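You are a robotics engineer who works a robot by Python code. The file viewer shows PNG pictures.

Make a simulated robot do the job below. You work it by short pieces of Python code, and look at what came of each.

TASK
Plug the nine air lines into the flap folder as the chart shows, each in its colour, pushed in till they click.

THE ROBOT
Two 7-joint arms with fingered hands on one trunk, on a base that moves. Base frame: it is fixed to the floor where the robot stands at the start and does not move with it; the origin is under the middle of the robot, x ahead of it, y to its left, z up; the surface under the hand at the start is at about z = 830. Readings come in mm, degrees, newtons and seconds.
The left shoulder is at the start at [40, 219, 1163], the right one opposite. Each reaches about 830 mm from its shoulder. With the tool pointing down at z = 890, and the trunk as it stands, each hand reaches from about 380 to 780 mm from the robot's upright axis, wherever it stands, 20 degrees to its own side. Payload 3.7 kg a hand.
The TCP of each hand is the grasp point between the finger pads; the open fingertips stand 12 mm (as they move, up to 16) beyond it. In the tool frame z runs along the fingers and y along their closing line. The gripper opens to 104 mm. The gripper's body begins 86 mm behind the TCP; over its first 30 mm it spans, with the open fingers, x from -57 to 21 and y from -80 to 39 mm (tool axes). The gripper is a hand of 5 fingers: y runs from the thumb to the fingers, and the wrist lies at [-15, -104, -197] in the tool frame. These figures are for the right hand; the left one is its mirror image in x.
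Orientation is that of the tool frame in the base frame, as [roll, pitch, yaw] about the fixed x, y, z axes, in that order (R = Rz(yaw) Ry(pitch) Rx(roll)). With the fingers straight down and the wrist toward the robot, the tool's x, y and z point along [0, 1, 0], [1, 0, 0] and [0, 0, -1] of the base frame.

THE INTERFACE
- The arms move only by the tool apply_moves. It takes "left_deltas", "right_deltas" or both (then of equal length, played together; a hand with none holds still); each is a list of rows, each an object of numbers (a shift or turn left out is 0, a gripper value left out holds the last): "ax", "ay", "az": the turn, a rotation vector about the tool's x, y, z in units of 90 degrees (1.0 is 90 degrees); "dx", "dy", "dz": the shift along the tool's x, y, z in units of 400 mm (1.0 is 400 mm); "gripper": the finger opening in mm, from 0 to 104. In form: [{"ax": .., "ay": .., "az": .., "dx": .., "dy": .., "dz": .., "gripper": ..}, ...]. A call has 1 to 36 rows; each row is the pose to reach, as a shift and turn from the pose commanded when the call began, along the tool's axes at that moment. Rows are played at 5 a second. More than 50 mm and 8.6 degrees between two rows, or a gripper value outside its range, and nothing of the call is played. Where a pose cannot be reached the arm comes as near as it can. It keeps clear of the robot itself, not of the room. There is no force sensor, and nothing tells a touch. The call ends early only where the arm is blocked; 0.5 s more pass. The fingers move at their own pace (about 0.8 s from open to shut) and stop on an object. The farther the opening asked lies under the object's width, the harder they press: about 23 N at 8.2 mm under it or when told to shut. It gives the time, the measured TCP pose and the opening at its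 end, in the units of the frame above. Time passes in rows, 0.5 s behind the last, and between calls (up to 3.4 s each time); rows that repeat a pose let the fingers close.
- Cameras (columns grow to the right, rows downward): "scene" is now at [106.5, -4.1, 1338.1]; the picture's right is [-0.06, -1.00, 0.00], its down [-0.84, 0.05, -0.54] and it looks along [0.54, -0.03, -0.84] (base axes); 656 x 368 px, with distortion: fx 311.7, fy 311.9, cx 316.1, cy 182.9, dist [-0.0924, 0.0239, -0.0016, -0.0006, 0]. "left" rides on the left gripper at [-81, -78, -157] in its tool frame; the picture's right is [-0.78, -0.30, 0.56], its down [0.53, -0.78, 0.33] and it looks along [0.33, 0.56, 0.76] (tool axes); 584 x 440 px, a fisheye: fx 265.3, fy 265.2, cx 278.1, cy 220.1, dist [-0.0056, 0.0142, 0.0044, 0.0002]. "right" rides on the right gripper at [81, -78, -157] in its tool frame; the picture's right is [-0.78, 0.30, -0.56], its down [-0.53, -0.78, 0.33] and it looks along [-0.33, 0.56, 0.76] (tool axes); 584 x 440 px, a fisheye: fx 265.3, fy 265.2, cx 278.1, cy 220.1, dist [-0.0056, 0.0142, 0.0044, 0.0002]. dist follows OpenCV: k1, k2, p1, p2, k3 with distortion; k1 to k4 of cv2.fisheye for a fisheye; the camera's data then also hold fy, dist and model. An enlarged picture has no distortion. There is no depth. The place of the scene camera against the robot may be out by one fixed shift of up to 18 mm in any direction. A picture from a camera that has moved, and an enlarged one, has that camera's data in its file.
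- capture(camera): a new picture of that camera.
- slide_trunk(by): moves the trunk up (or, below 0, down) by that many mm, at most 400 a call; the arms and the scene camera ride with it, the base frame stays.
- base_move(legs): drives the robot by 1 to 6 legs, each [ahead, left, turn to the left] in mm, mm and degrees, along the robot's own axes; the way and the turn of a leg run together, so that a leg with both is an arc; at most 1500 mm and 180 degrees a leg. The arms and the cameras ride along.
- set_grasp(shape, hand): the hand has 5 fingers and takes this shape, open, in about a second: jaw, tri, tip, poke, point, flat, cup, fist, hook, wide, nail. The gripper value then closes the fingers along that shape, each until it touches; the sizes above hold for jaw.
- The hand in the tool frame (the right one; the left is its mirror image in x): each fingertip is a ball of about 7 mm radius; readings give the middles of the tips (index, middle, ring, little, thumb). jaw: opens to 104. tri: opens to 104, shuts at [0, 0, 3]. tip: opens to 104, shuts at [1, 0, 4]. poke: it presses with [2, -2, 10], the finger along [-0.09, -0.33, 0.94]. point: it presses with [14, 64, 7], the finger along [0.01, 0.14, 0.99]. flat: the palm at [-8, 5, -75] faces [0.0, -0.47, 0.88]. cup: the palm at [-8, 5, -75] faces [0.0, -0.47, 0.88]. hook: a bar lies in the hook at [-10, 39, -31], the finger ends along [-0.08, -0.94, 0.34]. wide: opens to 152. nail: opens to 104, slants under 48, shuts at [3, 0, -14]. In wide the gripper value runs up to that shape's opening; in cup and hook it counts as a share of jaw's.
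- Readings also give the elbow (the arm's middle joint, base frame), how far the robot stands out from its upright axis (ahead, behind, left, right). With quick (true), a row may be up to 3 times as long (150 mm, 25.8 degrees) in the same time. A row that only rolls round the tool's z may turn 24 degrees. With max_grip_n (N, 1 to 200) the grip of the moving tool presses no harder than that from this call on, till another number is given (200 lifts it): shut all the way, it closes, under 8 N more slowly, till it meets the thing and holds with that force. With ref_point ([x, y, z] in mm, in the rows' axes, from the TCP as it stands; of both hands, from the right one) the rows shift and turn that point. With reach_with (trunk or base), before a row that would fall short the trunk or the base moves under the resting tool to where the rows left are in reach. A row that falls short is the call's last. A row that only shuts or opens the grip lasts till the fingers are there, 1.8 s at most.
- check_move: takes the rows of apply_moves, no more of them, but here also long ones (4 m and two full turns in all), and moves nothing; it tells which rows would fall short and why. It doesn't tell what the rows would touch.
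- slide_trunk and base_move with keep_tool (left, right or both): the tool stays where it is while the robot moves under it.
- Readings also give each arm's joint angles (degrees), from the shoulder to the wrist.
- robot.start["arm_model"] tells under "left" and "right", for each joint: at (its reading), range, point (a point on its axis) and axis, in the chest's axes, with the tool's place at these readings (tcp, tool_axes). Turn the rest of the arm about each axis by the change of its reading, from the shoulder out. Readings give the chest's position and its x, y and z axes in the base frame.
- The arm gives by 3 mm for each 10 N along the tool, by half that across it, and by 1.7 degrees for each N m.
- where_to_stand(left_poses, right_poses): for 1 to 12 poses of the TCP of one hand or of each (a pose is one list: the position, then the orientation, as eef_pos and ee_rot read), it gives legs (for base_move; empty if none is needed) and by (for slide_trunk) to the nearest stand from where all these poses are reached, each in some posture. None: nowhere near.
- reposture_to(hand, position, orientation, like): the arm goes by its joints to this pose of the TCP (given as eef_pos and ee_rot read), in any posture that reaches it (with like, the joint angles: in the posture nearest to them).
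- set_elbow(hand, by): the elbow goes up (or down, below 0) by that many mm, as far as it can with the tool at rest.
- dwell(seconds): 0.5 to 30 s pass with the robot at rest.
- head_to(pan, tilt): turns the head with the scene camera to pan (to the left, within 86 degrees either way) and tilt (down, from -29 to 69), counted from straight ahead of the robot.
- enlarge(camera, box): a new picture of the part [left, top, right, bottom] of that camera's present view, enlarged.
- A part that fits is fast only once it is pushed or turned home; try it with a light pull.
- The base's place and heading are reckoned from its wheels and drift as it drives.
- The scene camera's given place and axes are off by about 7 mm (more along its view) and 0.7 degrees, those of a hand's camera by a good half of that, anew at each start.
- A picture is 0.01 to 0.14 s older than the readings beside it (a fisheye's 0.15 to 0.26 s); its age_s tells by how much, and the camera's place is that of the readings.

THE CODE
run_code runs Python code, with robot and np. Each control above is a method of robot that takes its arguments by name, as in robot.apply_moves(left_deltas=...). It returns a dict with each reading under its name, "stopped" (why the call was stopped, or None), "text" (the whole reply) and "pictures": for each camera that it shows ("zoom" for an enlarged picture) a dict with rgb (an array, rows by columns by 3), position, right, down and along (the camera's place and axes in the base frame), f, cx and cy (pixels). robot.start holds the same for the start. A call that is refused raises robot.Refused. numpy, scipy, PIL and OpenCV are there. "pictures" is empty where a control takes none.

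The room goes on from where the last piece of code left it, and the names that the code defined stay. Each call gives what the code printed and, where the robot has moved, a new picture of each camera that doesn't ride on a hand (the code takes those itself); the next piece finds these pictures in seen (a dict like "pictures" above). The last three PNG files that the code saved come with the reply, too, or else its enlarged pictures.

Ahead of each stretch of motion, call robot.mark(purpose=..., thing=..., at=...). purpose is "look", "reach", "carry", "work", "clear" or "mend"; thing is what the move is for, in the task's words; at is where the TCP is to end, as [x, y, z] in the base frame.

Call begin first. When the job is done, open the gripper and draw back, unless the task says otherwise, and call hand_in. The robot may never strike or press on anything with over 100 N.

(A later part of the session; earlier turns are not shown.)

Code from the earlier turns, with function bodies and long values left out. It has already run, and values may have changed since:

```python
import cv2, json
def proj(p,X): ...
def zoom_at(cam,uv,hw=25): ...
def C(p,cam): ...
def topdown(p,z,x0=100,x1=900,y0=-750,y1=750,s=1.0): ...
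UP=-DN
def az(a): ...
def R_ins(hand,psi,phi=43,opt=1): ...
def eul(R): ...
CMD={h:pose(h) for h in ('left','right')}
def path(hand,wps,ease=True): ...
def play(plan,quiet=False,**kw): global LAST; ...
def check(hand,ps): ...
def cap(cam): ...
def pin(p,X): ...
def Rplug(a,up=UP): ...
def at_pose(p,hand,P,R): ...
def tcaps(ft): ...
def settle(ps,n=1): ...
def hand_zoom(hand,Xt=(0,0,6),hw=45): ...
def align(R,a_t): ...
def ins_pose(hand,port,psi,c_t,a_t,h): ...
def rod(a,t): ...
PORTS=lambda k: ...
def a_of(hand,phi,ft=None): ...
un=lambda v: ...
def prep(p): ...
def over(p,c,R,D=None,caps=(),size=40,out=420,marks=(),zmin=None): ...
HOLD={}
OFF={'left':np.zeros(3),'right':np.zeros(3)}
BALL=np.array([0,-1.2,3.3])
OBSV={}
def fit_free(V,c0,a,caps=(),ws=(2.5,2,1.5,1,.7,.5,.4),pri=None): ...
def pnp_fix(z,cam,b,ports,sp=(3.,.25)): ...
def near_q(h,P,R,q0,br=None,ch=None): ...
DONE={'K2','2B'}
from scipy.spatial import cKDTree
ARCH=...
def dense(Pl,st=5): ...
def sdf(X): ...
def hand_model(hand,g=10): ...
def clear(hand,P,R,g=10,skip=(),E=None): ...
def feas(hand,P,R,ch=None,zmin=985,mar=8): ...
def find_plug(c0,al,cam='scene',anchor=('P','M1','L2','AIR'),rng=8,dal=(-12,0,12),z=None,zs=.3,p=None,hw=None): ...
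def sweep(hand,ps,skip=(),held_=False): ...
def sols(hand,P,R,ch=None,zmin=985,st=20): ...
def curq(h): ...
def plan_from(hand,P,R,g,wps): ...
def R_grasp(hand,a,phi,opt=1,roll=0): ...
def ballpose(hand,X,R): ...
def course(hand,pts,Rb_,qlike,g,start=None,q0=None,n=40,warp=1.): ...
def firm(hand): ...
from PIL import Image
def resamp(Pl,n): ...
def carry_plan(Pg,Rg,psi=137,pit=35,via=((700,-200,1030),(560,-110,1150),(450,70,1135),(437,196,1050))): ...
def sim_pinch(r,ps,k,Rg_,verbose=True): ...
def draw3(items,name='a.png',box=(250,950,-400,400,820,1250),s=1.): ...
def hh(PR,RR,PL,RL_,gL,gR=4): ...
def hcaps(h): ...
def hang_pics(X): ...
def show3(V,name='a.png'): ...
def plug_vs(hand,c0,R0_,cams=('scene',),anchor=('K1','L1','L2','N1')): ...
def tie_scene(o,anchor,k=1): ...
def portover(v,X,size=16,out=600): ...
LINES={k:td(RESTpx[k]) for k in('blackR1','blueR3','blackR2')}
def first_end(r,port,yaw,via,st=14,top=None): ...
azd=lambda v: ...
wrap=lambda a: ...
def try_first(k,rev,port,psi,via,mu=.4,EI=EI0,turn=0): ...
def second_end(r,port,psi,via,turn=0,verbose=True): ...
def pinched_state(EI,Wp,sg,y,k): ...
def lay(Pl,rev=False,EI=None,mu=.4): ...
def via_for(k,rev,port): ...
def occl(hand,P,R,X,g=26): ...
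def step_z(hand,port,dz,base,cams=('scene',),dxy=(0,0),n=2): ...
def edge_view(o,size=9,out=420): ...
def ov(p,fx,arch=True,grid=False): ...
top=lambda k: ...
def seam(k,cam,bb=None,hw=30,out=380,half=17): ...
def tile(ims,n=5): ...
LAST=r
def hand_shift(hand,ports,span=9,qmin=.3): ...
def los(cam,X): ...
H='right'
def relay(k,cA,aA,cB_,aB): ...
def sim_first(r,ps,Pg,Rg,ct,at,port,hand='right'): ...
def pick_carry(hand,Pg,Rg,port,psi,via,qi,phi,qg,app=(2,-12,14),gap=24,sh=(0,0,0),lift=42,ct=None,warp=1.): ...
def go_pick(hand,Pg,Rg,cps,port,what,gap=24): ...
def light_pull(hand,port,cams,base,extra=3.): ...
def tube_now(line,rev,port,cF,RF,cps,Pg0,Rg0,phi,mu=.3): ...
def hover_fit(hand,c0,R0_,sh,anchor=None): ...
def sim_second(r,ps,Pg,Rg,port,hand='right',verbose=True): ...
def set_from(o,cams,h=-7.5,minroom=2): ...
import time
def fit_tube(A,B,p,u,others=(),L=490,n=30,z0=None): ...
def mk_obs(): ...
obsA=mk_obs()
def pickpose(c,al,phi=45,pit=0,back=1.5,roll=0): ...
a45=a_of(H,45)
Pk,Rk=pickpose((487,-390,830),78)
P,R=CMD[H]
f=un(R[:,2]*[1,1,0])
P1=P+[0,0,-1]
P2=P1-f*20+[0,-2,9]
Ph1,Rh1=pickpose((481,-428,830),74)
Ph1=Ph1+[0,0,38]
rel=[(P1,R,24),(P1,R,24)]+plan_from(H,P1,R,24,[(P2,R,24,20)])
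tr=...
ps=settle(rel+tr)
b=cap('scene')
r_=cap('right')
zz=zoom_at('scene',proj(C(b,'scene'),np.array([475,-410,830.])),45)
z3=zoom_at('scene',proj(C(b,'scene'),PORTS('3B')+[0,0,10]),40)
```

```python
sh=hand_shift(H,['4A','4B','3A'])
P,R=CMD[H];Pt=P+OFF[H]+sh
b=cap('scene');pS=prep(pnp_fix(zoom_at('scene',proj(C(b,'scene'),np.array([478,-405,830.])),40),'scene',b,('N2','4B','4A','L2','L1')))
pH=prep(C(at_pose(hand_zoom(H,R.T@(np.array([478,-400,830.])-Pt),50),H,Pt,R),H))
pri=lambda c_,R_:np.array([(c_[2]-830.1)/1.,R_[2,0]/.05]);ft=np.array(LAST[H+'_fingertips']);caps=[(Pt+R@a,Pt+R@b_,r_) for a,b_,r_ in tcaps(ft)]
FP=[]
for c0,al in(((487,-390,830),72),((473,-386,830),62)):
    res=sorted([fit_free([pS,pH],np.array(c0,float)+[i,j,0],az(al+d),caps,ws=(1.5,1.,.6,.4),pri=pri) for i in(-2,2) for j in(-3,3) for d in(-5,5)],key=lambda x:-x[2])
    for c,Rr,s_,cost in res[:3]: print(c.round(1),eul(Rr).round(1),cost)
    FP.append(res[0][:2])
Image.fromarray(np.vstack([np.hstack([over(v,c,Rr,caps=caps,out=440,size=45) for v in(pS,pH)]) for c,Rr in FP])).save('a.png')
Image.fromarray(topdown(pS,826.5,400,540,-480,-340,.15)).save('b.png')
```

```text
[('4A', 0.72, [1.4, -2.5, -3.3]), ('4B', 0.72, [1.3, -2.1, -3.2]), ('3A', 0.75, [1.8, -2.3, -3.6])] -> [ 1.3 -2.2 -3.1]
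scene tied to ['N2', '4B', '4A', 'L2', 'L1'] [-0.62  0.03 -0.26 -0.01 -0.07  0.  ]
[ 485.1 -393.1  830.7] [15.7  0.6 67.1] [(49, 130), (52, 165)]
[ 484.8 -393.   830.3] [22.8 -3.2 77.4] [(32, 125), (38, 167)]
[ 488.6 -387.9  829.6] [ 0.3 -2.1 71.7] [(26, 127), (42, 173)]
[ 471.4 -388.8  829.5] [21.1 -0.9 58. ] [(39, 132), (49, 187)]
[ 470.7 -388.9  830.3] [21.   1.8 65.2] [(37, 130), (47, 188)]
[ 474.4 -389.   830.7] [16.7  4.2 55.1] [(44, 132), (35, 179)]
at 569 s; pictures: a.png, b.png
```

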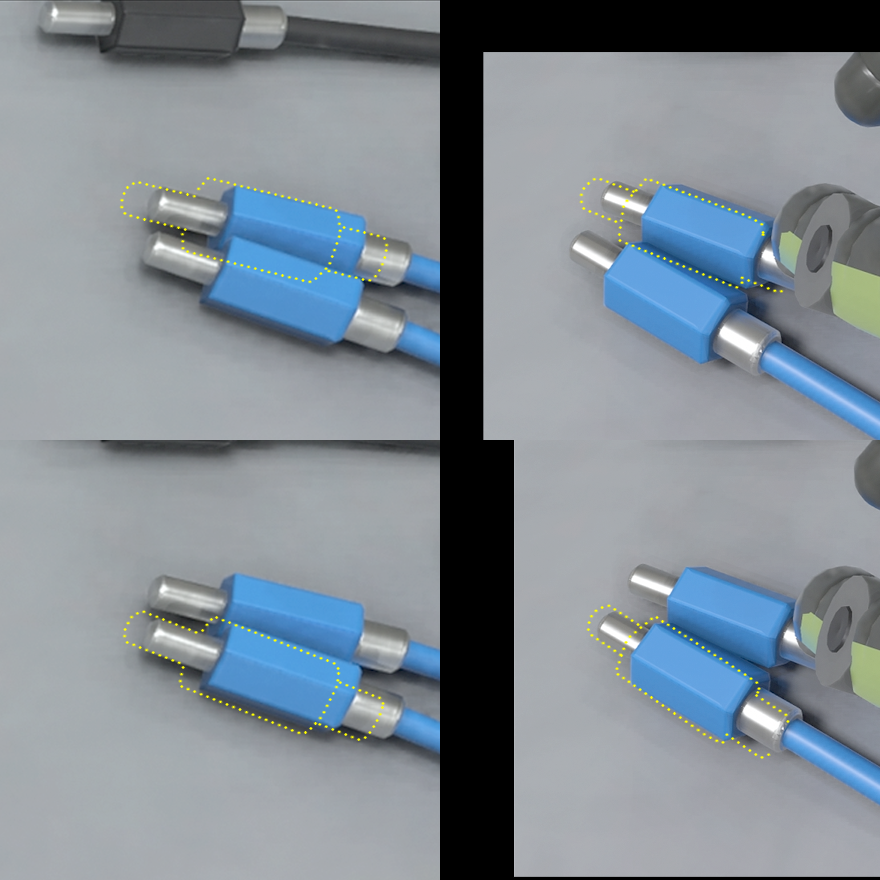

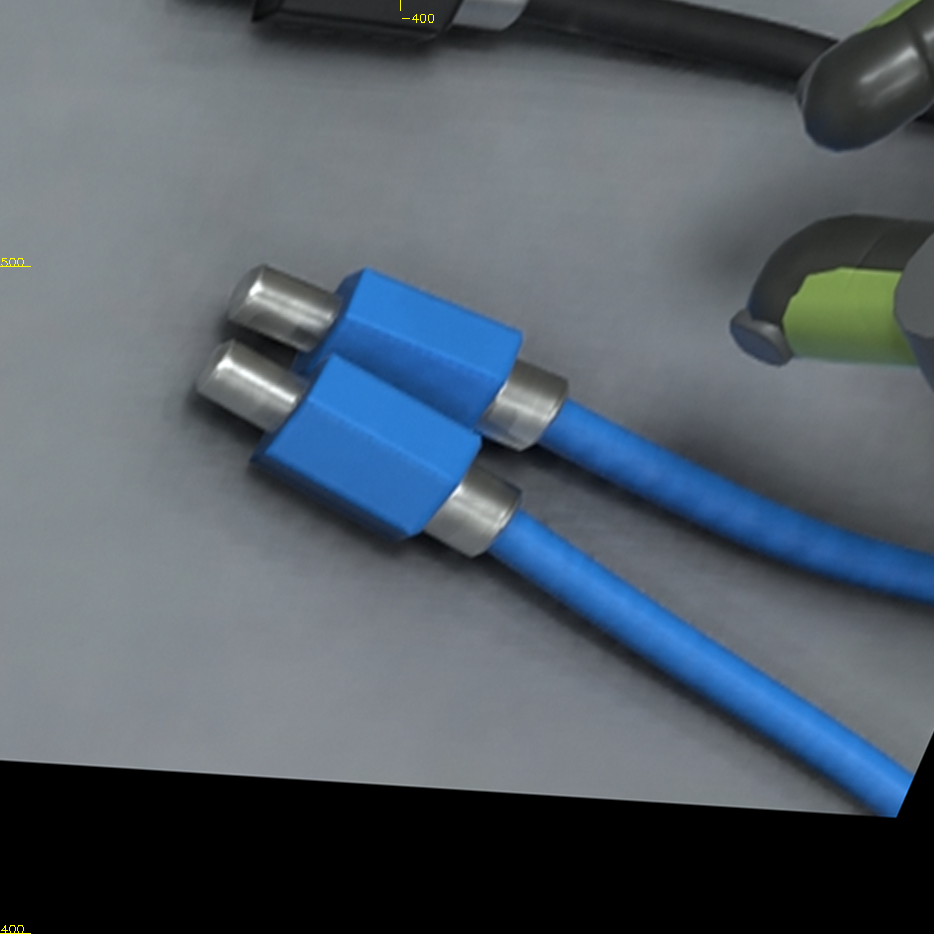

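```python
FP=[]
for c0,al in(((484,-397,830),68),((470,-391,830),60)):
    res=sorted([fit_free([pS,pH],np.array(c0,float)+[i,j,0],az(al+d),caps,ws=(1.,.6,.4),pri=pri) for i in(-1.5,0,1.5) for j in(-2,0,2) for d in(-3,3)],key=lambda x:-x[2])
    for c,Rr,s_,cost in res[:2]: print(c.round(1),eul(Rr).round(1),cost)
    FP.append(res[0][:2])
Image.fromarray(np.vstack([np.hstack([over(v,c,Rr,caps=caps,out=440,size=45) for v in(pS,pH)]) for c,Rr in FP])).save('a.png')
print(BALL,OFF[H],ft)
```

```text
[ 484.5 -398.8  829.2] [23.  -0.5 67.9] [(84, 129), (69, 142)]
[ 485.2 -397.2  829.3] [ 0.7 -0.4 67.9] [(52, 128), (100, 148)]
[ 471.3 -391.4  829.5] [ 0.5 -0.1 60.9] [(70, 131), (147, 187)]
[ 470.5 -392.8  829.5] [ 1.1 -0.6 61.1] [(96, 131), (92, 189)]
[ 0.  -1.2  3.3] [1.77 2.94 1.67] [[ -0.7  13.7   4.2]
 [ -8.3  -2.6 -47.3]
 [-24.8  -8.  -54.9]
 [-35.5  -8.3 -62.3]
 [ -0.3 -14.7   2.9]]
at 569 s; pictures: a.png
```

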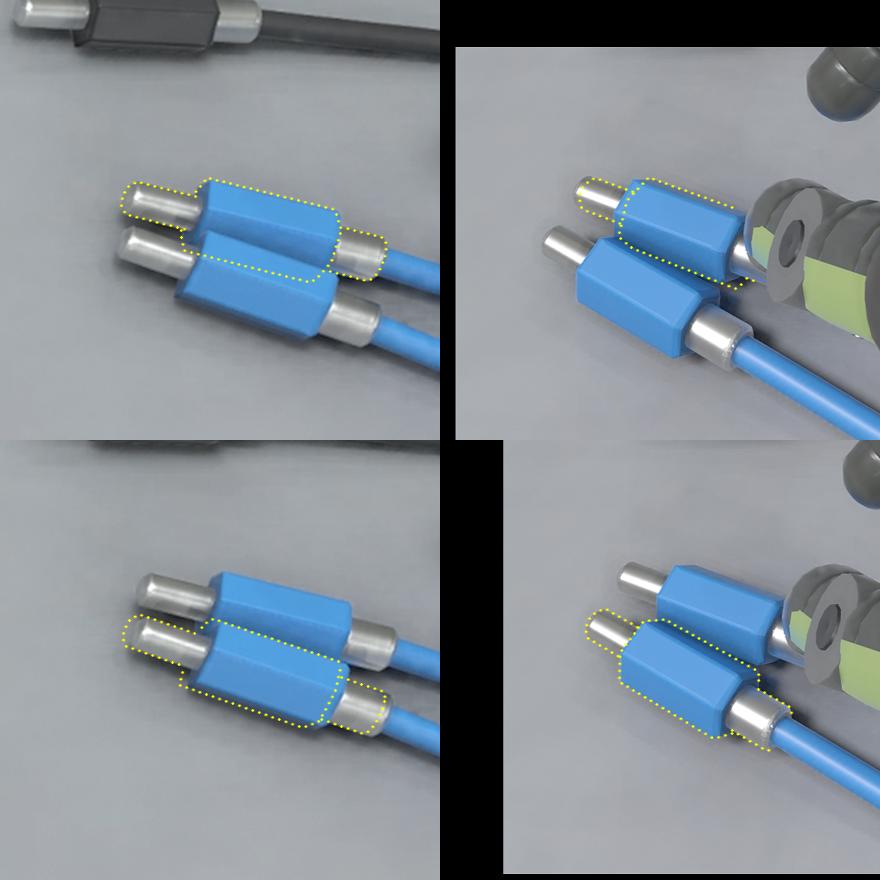

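```python
c0=np.array([485.2,-397.2,830.6]);al=68;a=az(al);y=az(al-90);Rg=R_grasp(H,a,46);B_=lambda u,v,z:ballpose(H,c0+a*u+y*v+[0,0,z],Rg)-sh
ps=path(H,[(B_(-47,-1,11),Rg,9,16),(B_(-47,-1,1),Rg,9,5)])
ps+=[(B_(-47,-1,1),Rg,9),(B_(-46,-4,1),Rg,24),(B_(-42,-7,1),Rg,38),(B_(-32,-7,1),Rg,38),(B_(-20,-7,1),Rg,38),(B_(-9,-6,1),Rg,36),(B_(-2,-3,1),Rg,30),(B_(-1.5,0,1),Rg,25)]
print(len(ps),check(H,ps));sweep(H,ps)
robot.mark(purpose='reach',thing='blue air line for 3A-N2, first plug',at=list(ps[-1][0]))
r=play({H:ps});print(np.array(LAST['right_fingertips'])[[0,4]])
sh=hand_shift(H,['4A','4B','3A']);P,R=CMD[H];Pt=P+OFF[H]+sh
b=cap('scene');pS=prep(pnp_fix(zoom_at('scene',proj(C(b,'scene'),np.array([478,-400,830.])),40),'scene',b,('N2','4B','4A','L2','L1')))
pH=prep(C(at_pose(hand_zoom(H,R.T@(np.array([478,-395,830.])-Pt),55),H,Pt,R),H))
ft=np.array(LAST[H+'_fingertips']);caps=[(Pt+R@a_,Pt+R@b_,r_) for a_,b_,r_ in tcaps(ft)]
Image.fromarray(np.hstack([over(v,*FP[0],caps=caps,out=600,size=60) for v in(pS,pH)])).save('a.png')
```

```text
12 every row is in reach
right 
hard  34 22 17 12 12 12 12 12 12 12 12 12
plugs 99 99 99 99 99 99 99 99 99 99 99 99
arch  99 99 99 99 99 99 99 99 99 99 99 99
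tips  99 99 99 99 99 99 99 99 99 99 99 99
right t 572.2 pos [ 483.4 -403.8  834.5] err [ 1.64 -1.83 -0.84] rot err 0.59 gap 20.7 q [ 26.  79. -57.  94. 128.  -7.   5.] elbow [80.9, -545.9, 1111.6] chest z 1174.9
[[  1.9  10.    2.4]
 [  1.1 -10.9   1.3]]
[('4A', 0.61, [3.3, -3.0, -2.1]), ('4B', 0.55, [3.5, -2.2, -2.1]), ('3A', 0.64, [3.9, -2.8, -2.3])] -> [ 3.4 -2.6 -2. ]
scene tied to ['N2', '4B', '4A', 'L2', 'L1'] [-0.61 -0.02 -0.22 -0.01 -0.08 -0.  ]
at 572 s; pictures: scene, a.png
```

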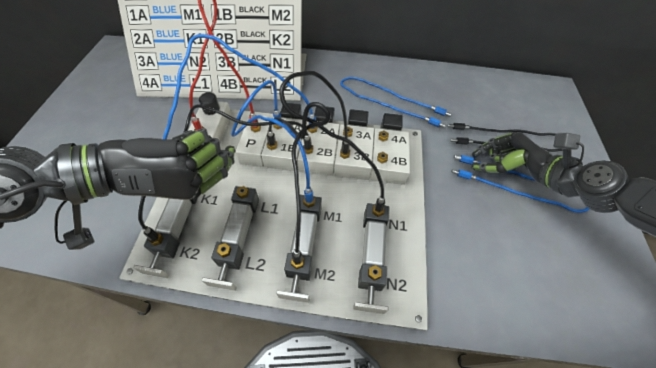

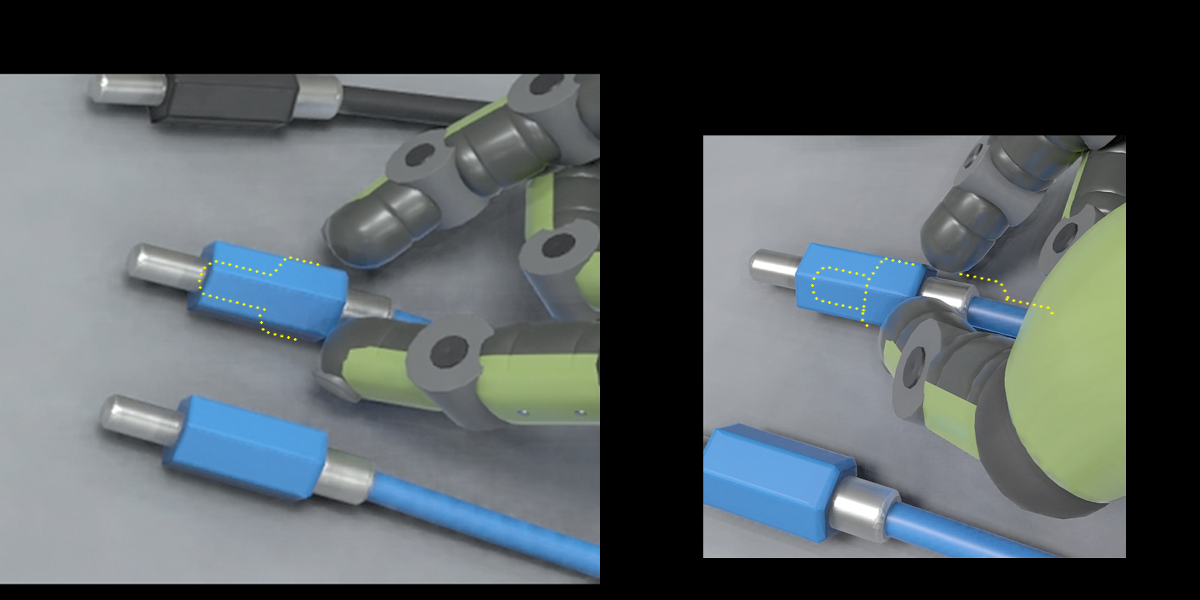

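```python
t=robot.check_move(right_deltas=[{'dx':0.0}]);print(t['text'][:900]);print(LAST['text'][:1200])
Image.fromarray(np.hstack([cv2.resize(pH['rgb'],(880,int(880*pH['rgb'].shape[0]/pH['rgb'].shape[1]))),])).save('a.png')
im=cv2.resize(pS['rgb'],None,fx=2,fy=2,interpolation=cv2.INTER_CUBIC)
for i in(0,4):
    u=pin(pS,(Pt+R@ft[i])[None])[0]*2;cv2.circle(im,(int(u[0]),int(u[1])),5,(255,0,0),2)
Image.fromarray(im).save('b.png');print(Pt+R@ft[0],Pt+R@ft[4])
```

```text
every row is in reach
right fingertips at the last pose, as now bent (base frame): [[500.0, -407.0, 832.0], [464.0, -438.0, 861.0], [454.0, -454.0, 855.0], [449.0, -464.0, 851.0], [468.0, -395.0, 833.0]]
time: 572.2
left_eef_pos: [397.5, 77.8, 1016.9]
left_ee_rot: [-178.3, -69.8, -32.3]
left_finger_gap: 23.7
left_shape: tip
left_fingertips: [[0.1, 17.8, 4.5], [9.7, -3.9, -47.1], [24.9, -7.1, -55.9], [36.1, -7.1, -60.8], [0.9, -18.8, 2.5]]
left_joint angles: [35.0, 71.7, -46.7, 135.1, -76.5, 23.2, 69.3]
left_elbow: [117.5, 495.8, 1089.0]
right_eef_pos: [483.4, -403.8, 834.5]
right_ee_rot: [-179.6, -45.9, 67.2]
right_finger_gap: 20.7
right_shape: tip
right_fingertips: [[1.9, 10.0, 2.4], [-7.8, -3.3, -49.1], [-25.7, -7.0, -56.6], [-37.4, -8.2, -62.5], [1.1, -10.9, 1.3]]
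right_joint angles: [25.7, 79.1, -57.1, 93.8, 127.8, -7.0, 5.1]
right_elbow: [80.9, -545.9, 1111.6]
right joints allow a turn about the tool's z of: [0.0, 0.0]
trunk travel left (down, up): [-414.0, 58.0]
robot x, y, heading: [-1.3, -18.6, -0.2]
stands out: [520.0, 336.0, 587.0, 589.0]
chest position: [0.2, -20.4, 1174.9]
chest axes: [[1.0, -0.0048, -0.0008], [0.0048, 1.0, 0.0007], [0.0008, -0.0007, 1.0]]
head pan, tilt: [-3.2, 57.3]
[ 497.32 -402.53  834.7 ] [ 477.44 -395.95  834.89]
at 572 s; pictures: scene, a.png, b.png
```

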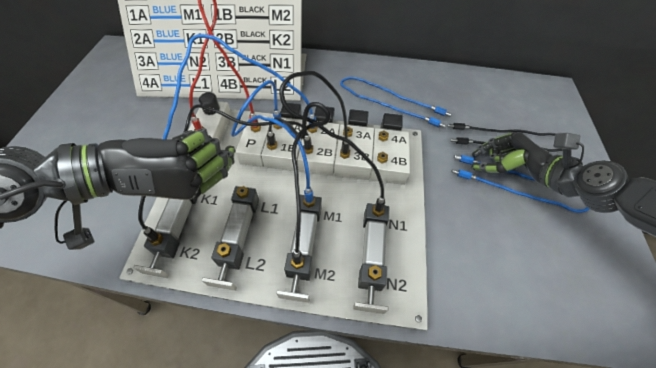

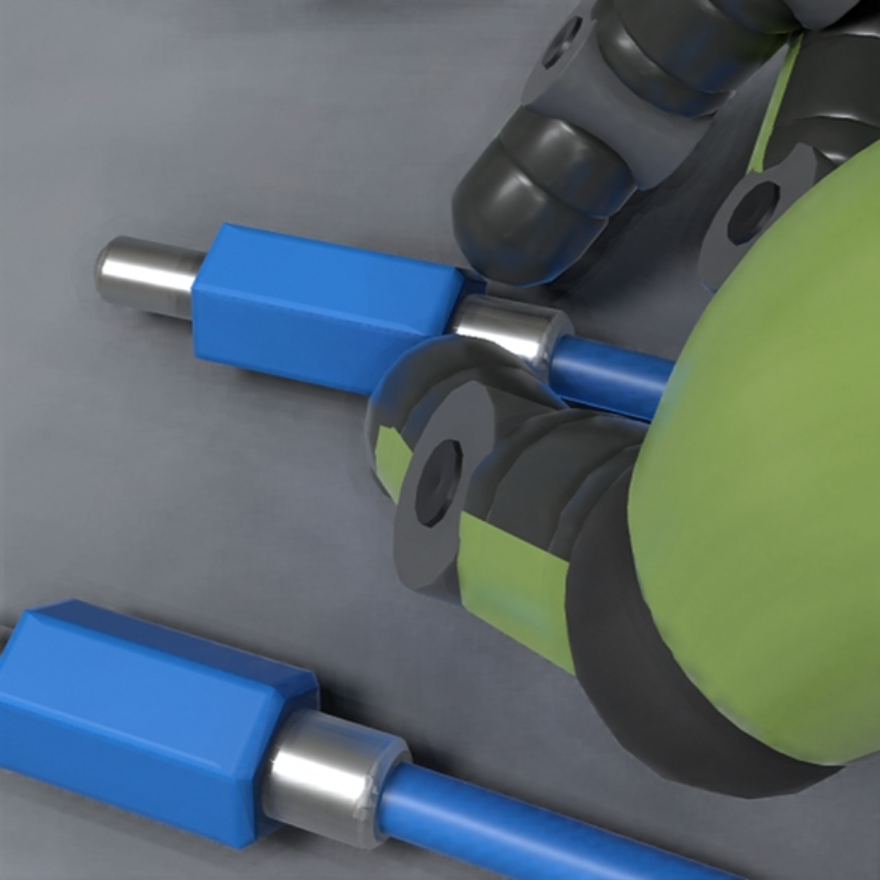

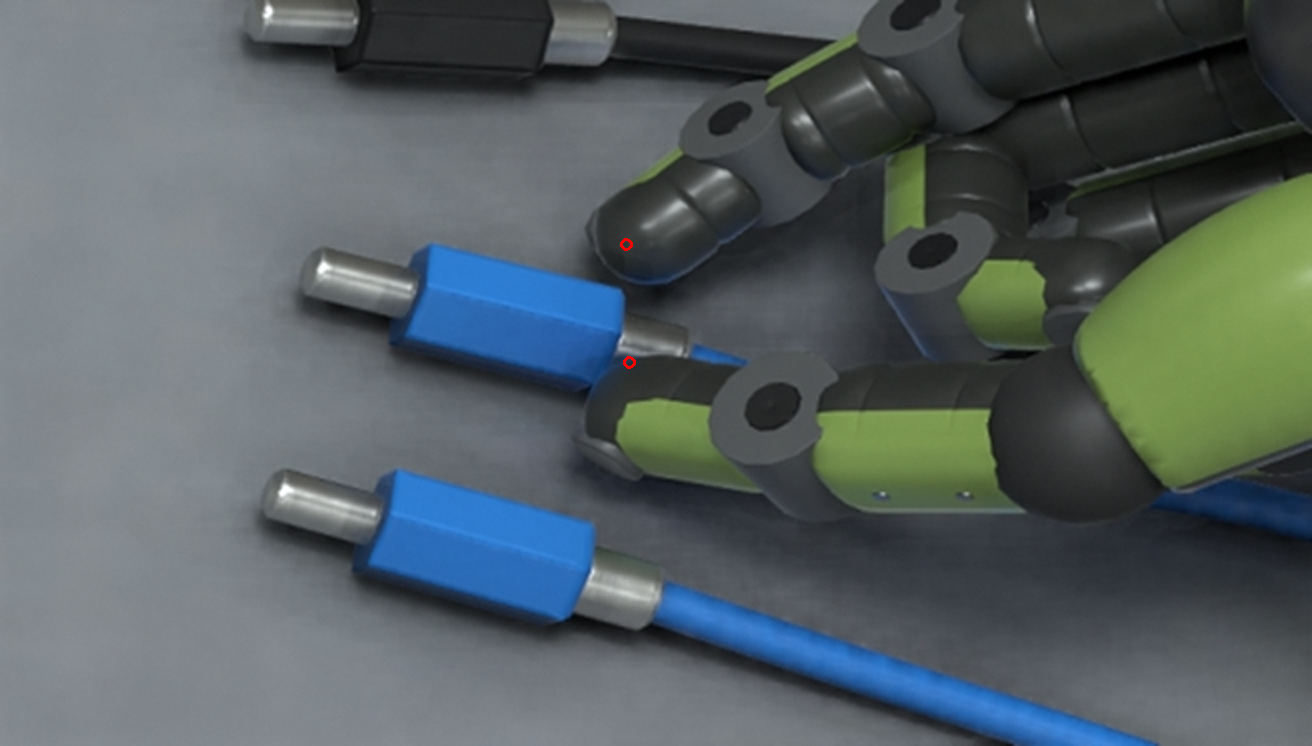

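```python
LAST['right_fingertips'][0]=[0,17,4.2];LAST['right_fingertips'][4]=[0,-17,2.6]
cg,Rp=hover_fit(H,np.array([491,-383,829.6]),Rplug(az(70)),sh,anchor=('N2','4B','4A','L2','L1'))
ft=np.array(LAST[H+'_fingertips']);caps=[(Pt+R@a_,Pt+R@b_,r_) for a_,b_,r_ in tcaps(ft)]
res=sorted([fit_free([pH],cg+[i,j,0],Rp[:,0],caps,ws=(1.,.6,.4),pri=lambda c_,R_:np.array([(c_[2]-829.6)/.4,R_[2,0]/.03])) for i in(-1.5,0,1.5) for j in(-2,0,2)],key=lambda x:-x[2])
for c,Rr,s_,cost in res[:2]: print('hand only',c.round(1),eul(Rr).round(1),cost)
c1,R1,_,_=find_plug((458,-376),62,anchor=('N2','4B','4A','L2','L1'))
print('ball now',(Pt+R@BALL).round(1))
```

```text
scene tied to ['N2', '4B', '4A', 'L2', 'L1'] [-0.61 -0.03 -0.22 -0.01 -0.08 -0.  ]
plug [ 490.4 -385.2  831.4] [ 2.9  3.8 66.3] [(167, 205), (30, 105)] tips [  0.   17.    4.2   0.  -17.    2.6]
hand only [ 491.6 -384.7  829.6] [ 1.9 -0.1 68.3] [(152, 169)]
hand only [ 490.6 -386.9  829.6] [ 2.  -0.5 68.4] [(106, 171)]
scene tied to ['N2', '4B', '4A', 'L2', 'L1'] [-0.6  -0.03 -0.22 -0.01 -0.08 -0.  ]
plug [ 452.2 -368.   830.1] az 66.4 pitch -0.6 [(75, 106)]
ball now [ 486.7 -399.   832.7]
at 572 s; pictures: a.png
```

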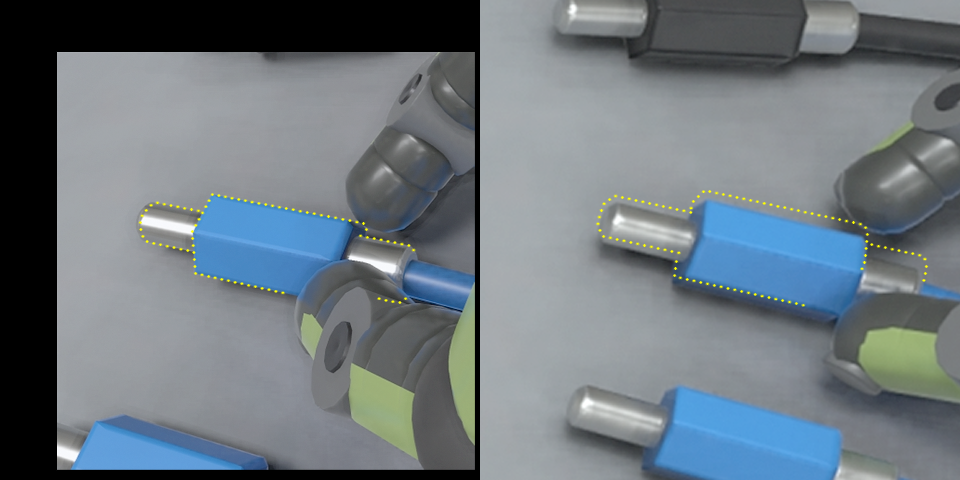

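```python
keepA=obsA;A3=ARCH.pop('3B');obsA=cKDTree(np.vstack([dense(v,4) for v in ARCH.values()]))
for mu in(.2,.35): try_first('blackR2',0,'N1',27,[np.array([300,-230,920.])],mu=mu)
ARCH['3B']=A3;obsA=keepA
print('real: (348,-284) az -154 pitch 18')
def width(k):
    Pl=resamp(LINES[k],40)[0];return [int(np.linalg.norm(Pl[i]-Pl[-1-i])) for i in range(0,20,2)]
for k in('blackR2','blackR1','blueR2','blueR3'): print(k,width(k))
def moved(k,rev,c,al):
    Pl=LINES[k][::-1] if rev else LINES[k];a0=azd(np.r_[Pl[0]-Pl[1],0]);Q=rod(UP,np.radians(al-a0))[:2,:2];return (Pl-Pl[0])@Q.T+(np.array(c)-az(al)*22.8)[:2]
LINES['tA']=moved('blackR2',0,(491.6,-384.7,830),68);LINES['tB']=moved('blackR1',0,(491.6,-384.7,830),68)
for k in('tA','tB','blueR3'):
    for psi in(20,35,50,65): try_first(k,0,'N2',psi,[np.array([370,-310,915.]),np.array([260,-220,935.])],mu=.28)
```

```text
blackR2 0 N1  psi   27 yaw   58 mu 0.2 | hinge  36 side -30 | far plug [ 314 -249  829] az -159 pitch 12 apex [ 552 -182  913]
blackR2 0 N1  psi   27 yaw   58 mu 0.3 | hinge  36 side -29 | far plug [ 314 -257  829] az -156 pitch 13 apex [ 549 -180  912]
real: (348,-284) az -154 pitch 18
blackR2 [41, 42, 40, 37, 36, 41, 51, 55, 52, 38]
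blackR1 [45, 44, 44, 45, 47, 50, 47, 45, 48, 38]
blueR2 [46, 46, 46, 45, 47, 52, 55, 57, 51, 37]
blueR3 [17, 29, 33, 34, 35, 39, 44, 51, 55, 41]
tA      0 N2  psi   20 yaw  128 mu 0.3 | hinge  -6 side -46 | far plug [ 285 -121  831] az 85 pitch 14 apex [ 238 -348  942]
tA      0 N2  psi   35 yaw  143 mu 0.3 | hinge  29 side -39 | far plug [ 200 -200  828] az -175 pitch 6 apex [ 446 -181  903]
tA      0 N2  psi   50 yaw  158 mu 0.3 | hinge  23 side -41 | far plug [ 204 -204  827] az -171 pitch 6 apex [ 449 -176  907]
tA      0 N2  psi   65 yaw  173 mu 0.3 | hinge  23 side -39 | far plug [ 245 -248  830] az -137 pitch 14 apex [442 -98 912]
tB      0 N2  psi   20 yaw  127 mu 0.3 | hinge  30 side -39 | far plug [ 189 -195  827] az 176 pitch 6 apex [ 438 -217  896]
tB      0 N2  psi   35 yaw  142 mu 0.3 | hinge  26 side -42 | far plug [ 194 -207  827] az -174 pitch 6 apex [ 445 -190  891]
tB      0 N2  psi   50 yaw  157 mu 0.3 | hinge  21 side -43 | far plug [ 220 -257  827] az -153 pitch 5 apex [ 451 -167  897]
tB      0 N2  psi   65 yaw  172 mu 0.3 | hinge  19 side -45 | far plug [ 253 -280  827] az -136 pitch 6 apex [ 447 -117  885]
blueR3  0 N2  psi   20 yaw  118 mu 0.3 | hinge -15 side -43 | far plug [ 396 -149  825] az 42 pitch 0 apex [ 210 -334  869]
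blueR3  0 N2  psi   35 yaw  133 mu 0.3 | hinge -19 side -42 | far plug [ 397 -130  826] az 51 pitch 6 apex [ 241 -341  878]
blueR3  0 N2  psi   50 yaw  148 mu 0.3 | hinge -16 side -43 | far plug [ 288 -103  824] az 103 pitch 5 apex [ 330 -343  919]
blueR3  0 N2  psi   65 yaw  163 mu 0.3 | hinge   5 side -46 | far plug [ 184 -177  833] az 179 pitch -1 apex [ 447 -187  873]
at 572 s; pictures: none, as the robot has not moved
```

```python
cg=np.array([491.4,-384.8,829.8]);al=68.3;PHI=46;Rg=R_grasp(H,az(al),PHI);Pg=ballpose(H,cg-az(al)*1.5,Rg)-sh;a0=a_of(H,PHI)
for via,warp in(([(430,-370,915),(300,-280,935)],1.),([(440,-380,905),(300,-300,925)],1.4)):
    cps,ok=pick_carry(H,Pg,Rg,'N2',63,[np.array(v,float) for v in via],[25,66,-40,133,115,-68,-126],PHI,curq(H),app=(-2,-16,12),sh=(1,-1.5,-2),warp=warp)
    for k in('tA','tB','blueR3'):
        for mu in(.2,.35): r=sim_first(lay(LINES[k],0,None,mu),cps,Pg,Rg,BALL+a0,a0,'N2')
```

```text
q [ 24.  81. -51.  99.  99. -11.  35.] -> [  27.   75.  -42.  136.  121.  -63. -127.]
30 every row is in reach
right 
hard  19 49 66 77 86 94 99 99 99 99 99 99 99 99 99 99 99 99 99 98 92 85 77 70 65 61 58 52 46 46
plugs 99 99 99 99 99 99 99 99 99 99 99 99 99 99 99 99 99 99 99 99 99 99 97 93 91 91 90 88 86 86
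arch  99 99 99 99 99 99 99 99 99 99 99 99 99 99 99 99 99 99 99 99 99 99 99 97 95 95 94 92 90 90
tips  99 99 99 99 99 99 99 99 99 99 99 99 99 99 99 99 99 99 99 99 98 96 95 93 93 95 98 97 97 97
   mu 0.2 hinge 9 side -44 far plug [ 204. -158.  831.] az 172 pitch 11 v from plate edge -67 apex [ 445. -190.  921.]
   mu 0.3 hinge -28 side -38 far plug [ 394. -109.  831.] az 72 pitch 17 v from plate edge -154 apex [ 290. -334.  913.]
   mu 0.2 hinge 14 side -45 far plug [ 212. -205.  828.] az -169 pitch 8 v from plate edge -23 apex [ 452. -173.  914.]
   mu 0.3 hinge -30 side -39 far plug [ 338. -101.  832.] az 81 pitch 16 v from plate edge -150 apex [ 278. -341.  914.]
   mu 0.2 hinge -22 side -43 far plug [384. -64. 832.] az 88 pitch 1 v from plate edge -196 apex [ 337. -320.  890.]
   mu 0.3 hinge -27 side -37 far plug [ 496. -207.  826.] az 18 pitch 5 v from plate edge -79 apex [ 258. -323.  867.]
q [ 24.  81. -51.  99.  99. -11.  35.] -> [  27.   75.  -42.  136.  121.  -63. -127.]
30 every row is in reach
right 
hard  19 49 59 64 70 76 82 88 93 98 99 99 99 99 99 99 99 99 99 99 99 96 87 76 68 62 58 52 46 46
plugs 99 99 99 99 99 99 99 99 99 99 99 99 99 99 99 99 99 99 99 99 99 99 99 99 94 91 90 88 86 86
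arch  99 99 99 99 99 99 99 99 99 99 99 99 99 99 99 99 99 99 99 99 99 99 99 99 98 95 94 92 90 90
tips  99 99 99 99 99 99 99 99 99 99 99 99 99 99 99 99 99 99 99 99 99 99 99 98 95 96 98 97 97 97
   mu 0.2 hinge 14 side -45 far plug [ 201. -205.  828.] az -170 pitch 7 v from plate edge -20 apex [ 445. -174.  908.]
   mu 0.3 hinge -29 side -36 far plug [ 301. -106.  831.] az 97 pitch 18 v from plate edge -138 apex [ 291. -340.  939.]
   mu 0.2 hinge 13 side -44 far plug [ 204. -226.  827.] az -163 pitch 6 v from plate edge -1 apex [ 447. -173.  899.]
   mu 0.3 hinge 13 side -44 far plug [ 223. -174.  831.] az 179 pitch 20 v from plate edge -55 apex [ 457. -171.  943.]
   mu 0.2 hinge 11 side -45 far plug [ 194. -210.  827.] az -170 pitch 3 v from plate edge -14 apex [ 448. -176.  897.]
   mu 0.3 hinge -29 side -38 far plug [393. -93. 833.] az 77 pitch -0 v from plate edge -170 apex [ 295. -334.  889.]
at 572 s; pictures: scene
```

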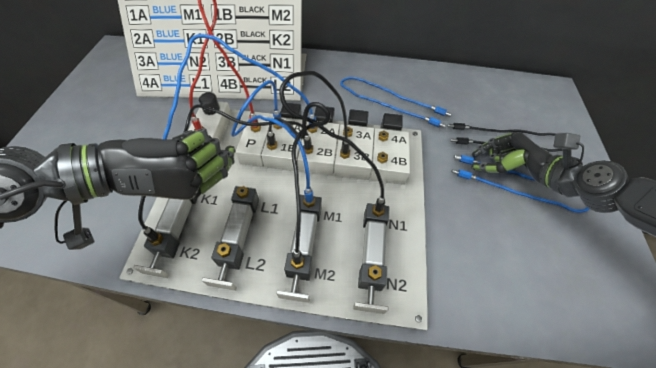

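```python
import io,contextlib
def quiet(f,*a,**k):
    with contextlib.redirect_stdout(io.StringIO()): return f(*a,**k)
g=np.mgrid[150:640:4,-260:260:4,830:890:4].reshape(3,-1).T.astype(float);d=sdf(g);SURF=g[(d<-1.)&(d>-5.5)&(g[:,2]>833)];print(len(SURF))
def mk_obs(): return cKDTree(np.vstack([dense(v,4) for v in ARCH.values()]+[PORTS(k)+np.array([[0,0,z_] for z_ in range(0,37,4)]) for k in DONE]+[SURF]))
obsA=mk_obs()
def carry2(hand,Pg,Rg,qg,legs,lift=42):
    """legs: (points, R at the end, q like, warp)"""
    Pl=Pg+[0,0,lift];w=[(Pg+[0,0,10],Rg,0,10),(Pl,Rg,0,32)];st=(Pl,Rg);q=qg
    for pts,R,ql,wp in legs:
        w+=quiet(course,hand,pts,R,ql,0,start=st,q0=q,warp=wp,n=30);st=(np.array(pts[-1],float),R);q=near_q(hand,st[0],R,np.array(ql,float))
    return w
def trial(cps,lines=('tA','tB','blueR3'),mus=(.2,.35),port='N2'):
    out=[]
    for k in lines:
        for mu in mus:
            r=quiet(sim_first,lay(LINES[k],0,None,mu),cps,Pg,Rg,BALL+a0,a0,port);out.append('(%d,%d a%d)'%(*r.X[25][:2],azd(r.Rs[-1][:,0])))
    return ' '.join(out)
qi=[25,66,-40,133,115,-68,-126];t0=time.time()
for psi in(63,75,88):
  Ph,Rh=ins_pose(H,'N2',psi,BALL+a0,a0,12);Ph=Ph-OFF[H]-[1,-1.5,-2]
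  for nm,mid,pm,rest in [('a',[(500,-350,915),(450,-300,930)],psi,[(330,-255,930),(255,-200,932)]),('b',[(470,-380,905),(400,-340,915)],psi+20,[(310,-270,925),(255,-200,932)]),('c',[(440,-400,900),(340,-380,905)],psi+10,[(280,-300,915),(252,-200,932)]),('d',[(520,-380,900),(500,-330,910)],psi+10,[(380,-280,915),(270,-215,928)])]:
    Rm=align(R_ins(H,pm),a0)
    w=carry2(H,Pg,Rg,curq(H),[(mid,Rm,[30,60,-40,100,115,-75,-135],1.),(rest+[Ph+[0,-14,11]],Rh,qi,1.)])+[(Ph,Rh,0,9)]
    cps=settle(plan_from(H,Pg,Rg,0,w));print(psi,nm,len(cps),trial(cps))
print(time.time()-t0)
```

```text
44088
63 a 36 (347,-300 a-103) (363,-305 a-95) (337,-302 a-104) (353,-314 a-97) (277,-303 a-127) (321,-336 a-107)
63 b 60 (356,-270 a-4) (349,-279 a-8) (376,-261 a-1) (353,-279 a-9) (448,-218 a22) (464,-257 a0)
63 c 38 (264,-299 a-131) (248,-295 a-135) (274,-301 a-126) (250,-296 a-134) (230,-296 a-139) (208,-271 a-149)
63 d 59 (382,-248 a5) (370,-256 a2) (383,-242 a5) (371,-262 a-1) (447,-217 a23) (445,-252 a1)
75 a 38 (349,-299 a-102) (361,-308 a-95) (340,-300 a-103) (355,-316 a-96) (303,-317 a-116) (344,-336 a-99)
75 b 62 (383,-239 a8) (354,-289 a-9) (365,-284 a-8) (354,-287 a-11) (403,-251 a10) (369,-284 a-1)
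75 c 62 (353,-288 a-9) (338,-312 a-18) (352,-303 a-15) (341,-313 a-20) (465,-207 a25) (412,-322 a-11)
Traceback (most recent call last):
  File "code404", line 11, in carry2
    w+=quiet(course,hand,pts,R,ql,0,start=st,q0=q,warp=wp,n=30);st=(np.array(pts[-1],float),R);q=near_q(hand,st[0],R,np.array(ql,float))
       ~~~~~^^^^^^^^^^^^^^^^^^^^^^^^^^^^^^^^^^^^^^^^^^^^^^^^^^^
  File "code404", line 3, in quiet
    with contextlib.redirect_stdout(io.StringIO()): return f(*a,**k)
                                                           ~^^^^^^^^
  File "code140", line 6, in course
    qa=near_q(hand,P,R,curq(hand) if q0 is None else np.array(q0,float));qb=near_q(hand,pts[-1],Rb_,np.array(qlike,float));print('q',qa.round(),'->',qb.round())
                                                                            ~~~~~~^^^^^^^^^^^^^^^^^^^^^^^^^^^^^^^^^^^^^^^^
  File "code79", line 17, in near_q
    return min(sol,key=lambda s:np.linalg.norm((s[0]-q0)*[1,1,1,1,.3,.3,.3]))[0]
           ~~~^^^^^^^^^^^^^^^^^^^^^^^^^^^^^^^^^^^^^^^^^^^^^^^^^^^^^^^^^^^^^^^
ValueError: min() iterable argument is empty
at 572 s; pictures: none, as the robot has not moved
```

```python
CP={}
for psi,dm,mid,rest in [(61,10,[(440,-400,900),(340,-380,905)],[(280,-300,915),(252,-200,932)]),(61,0,[(440,-400,900),(340,-380,905)],[(270,-300,915),(245,-200,932)]),(61,-15,[(440,-390,900),(350,-365,905)],[(270,-290,915),(245,-200,932)])]:
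    Ph,Rh=ins_pose(H,'N2',psi,BALL+a0,a0,12);Ph=Ph-OFF[H]-[1,-1.5,-2];Rm=align(R_ins(H,psi+dm),a0)
    w=carry2(H,Pg,Rg,curq(H),[(mid,Rm,[30,60,-40,100,115,-75,-135],1.),(rest+[Ph+[0,-14,11]],Rh,qi,1.)])+[(Ph,Rh,0,9)]
    cps=settle(plan_from(H,Pg,Rg,0,w));CP[dm]=cps;print(psi,dm,len(cps),trial(cps),check(H,cps[::2]+cps[-1:])[:200])
for c,al_ in(((250,-298,831),-135),((275,-300,831),-122),((345,-305,831),-105),((205,-270,831),-155)):
    P,R=pickpose(c,al_,phi=42,pit=8);print(c,al_,len(feas(H,P,R)),np.round(clear(H,P,R)))
it=[]
for k in('tA','tB','blueR3'):
    r=quiet(sim_first,lay(LINES[k],0,None,.27),CP[0],Pg,Rg,BALL+a0,a0,'N2');it.append((r.X,(0,100,255),2))
it+=[(np.array([[199+.218*y,y,823] for y in(-700,300)]),(0,0,0),1),(np.array([[171,-218,830],[579,-306,830.]]),(0,0,0),1),(np.array([p[0] for p in CP[0]]),(255,0,0),1)]
draw3(it,box=(50,700,-600,100,820,1120),s=1.3);sweep(H,CP[0])
```

```text
61 10 37 (268,-289 a-132) (250,-285 a-138) (270,-292 a-130) (251,-286 a-136) (226,-298 a-139) (206,-266 a-151) every row is in reach
right 
61 0 36 (241,-289 a-138) (215,-259 a-151) (243,-287 a-138) (212,-263 a-150) (201,-269 a-151) (199,-201 a-175) every row is in reach
right 
61 -15 34 (210,-250 a-154) (206,-200 a-174) (211,-256 a-152) (205,-200 a-174) (186,-203 a-174) (319,-138 a82) every row is in reach
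right 
(250, -298, 831) -135 8 [15. 59. 65.  0.]
(275, -300, 831) -122 8 [15. 44. 50.  0.]
(345, -305, 831) -105 4 [15. 28. 38.  0.]
(205, -270, 831) -155 12 [15. 71. 80.  0.]
hard  19 51 60 65 69 73 77 80 83 86 88 90 91 92 93 94 94 94 94 93 93 92 91 90 89 88 86 89 93 99 99 72 58 52 46 46
plugs 99 99 99 99 99 99 99 99 99 99 99 99 99 99 99 99 99 99 99 99 99 99 99 99 99 99 99 99 99 99 99 99 90 88 86 86
arch  99 99 99 99 99 99 99 99 99 99 99 99 99 99 99 99 99 99 99 99 99 99 99 99 99 99 99 99 99 99 99 99 94 92 91 91
tips  99 99 99 99 99 99 99 99 99 99 99 99 99 99 99 99 99 99 99 99 99 99 99 99 99 99 99 99 99 99 99 99 96 96 97 97
at 572 s; pictures: scene, a.png
```

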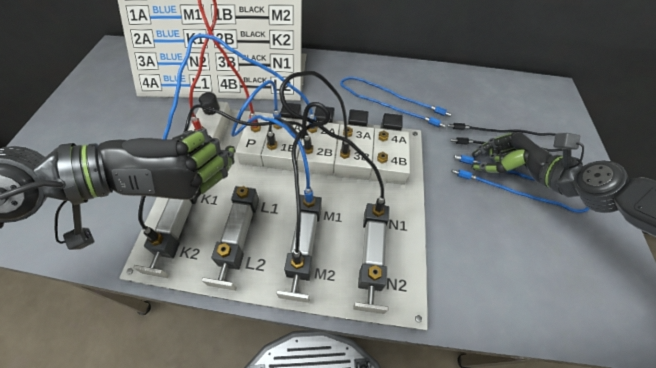

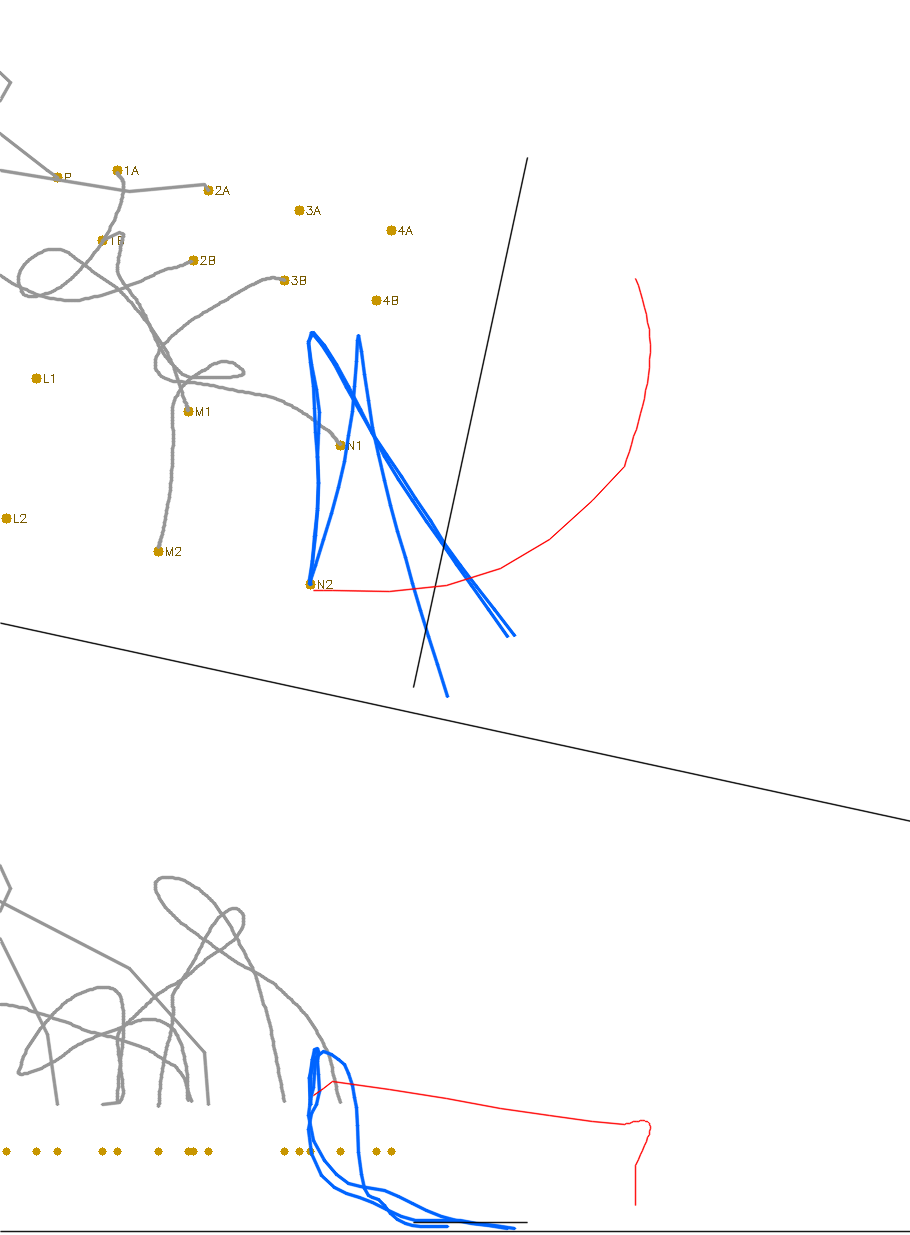

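```python
psi=61;Ph,Rh=ins_pose(H,'N2',psi,BALL+a0,a0,12);Ph=Ph-OFF[H]-[1,-1.5,-2];Rm=align(R_ins(H,psi+7),a0);HOLD[H]=(BALL+a0*1.5,a0)
w=carry2(H,Pg,Rg,curq(H),[([(440,-400,900),(340,-380,905)],Rm,[30,60,-40,100,115,-75,-135],1.),([(278,-300,915),(250,-200,932),Ph+[0,-14,11]],Rh,qi,1.)])
w=[x if i<32 else x+(32,) for i,x in enumerate(w)]+[(Ph,Rh,0,9)]
cps=settle(plan_from(H,Pg,Rg,0,w));t=check(H,cps[::2]+cps[-1:]);print(len(cps),t,trial(cps,mus=(.27,)))
if 'every row' in t:
    P,R=CMD[H];robot.mark(purpose='reach',thing='blue air line for 3A-N2, first plug',at=list(Pg))
    r=play({H:[((P+Pg)/2+[0,0,.5],Rg,25),(Pg+[0,0,1],Rg,25),(Pg,Rg,25),(Pg,Rg,25),(Pg,Rg,0),(Pg,Rg,0)]},max_grip_n=200)
    if firm(H):
        robot.mark(purpose='carry',thing='blue air line, first plug to port N2',at=list(cps[-1][0]));play({H:cps[:2]},quiet=True)
        if firm(H):
            r=play({H:cps[2:]});firm(H);OBSV['scene']=cap('scene');OBSV['left']=cap('left')
Image.fromarray(np.hstack([cap('left')['rgb'],cap('right')['rgb']])).resize((1752,660)).save('b.png')
```

```text
39 every row is in reach
right  (248,-296 a-135) (249,-298 a-133) (206,-276 a-148)
right t 574.8 pos [ 487.4 -389.9  832.3] err [ 1.46 -0.69 -0.13] rot err 0.87 gap 9.1 q [ 35.  79. -68.  95. 120.  -4.  14.] elbow [89.9, -546.7, 1111.6] chest z 1174.9
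tips [  0.4  10.4   4.1   0.7 -11.6   2.4]
tips [  0.4  10.4   4.1   0.7 -11.6   2.4]
right t 584.3 pos [ 250.3 -140.5  926.1] err [ 4.86  1.   -1.06] rot err 0.75 gap 8.9 q [  44.   75.  -63.  136.  119.  -55. -125.] elbow [109.3, -543.2, 1106.5] chest z 1173.9
tips [  0.4  10.4   4.1   0.7 -11.8   1.7]
at 585 s; pictures: scene, b.png
```

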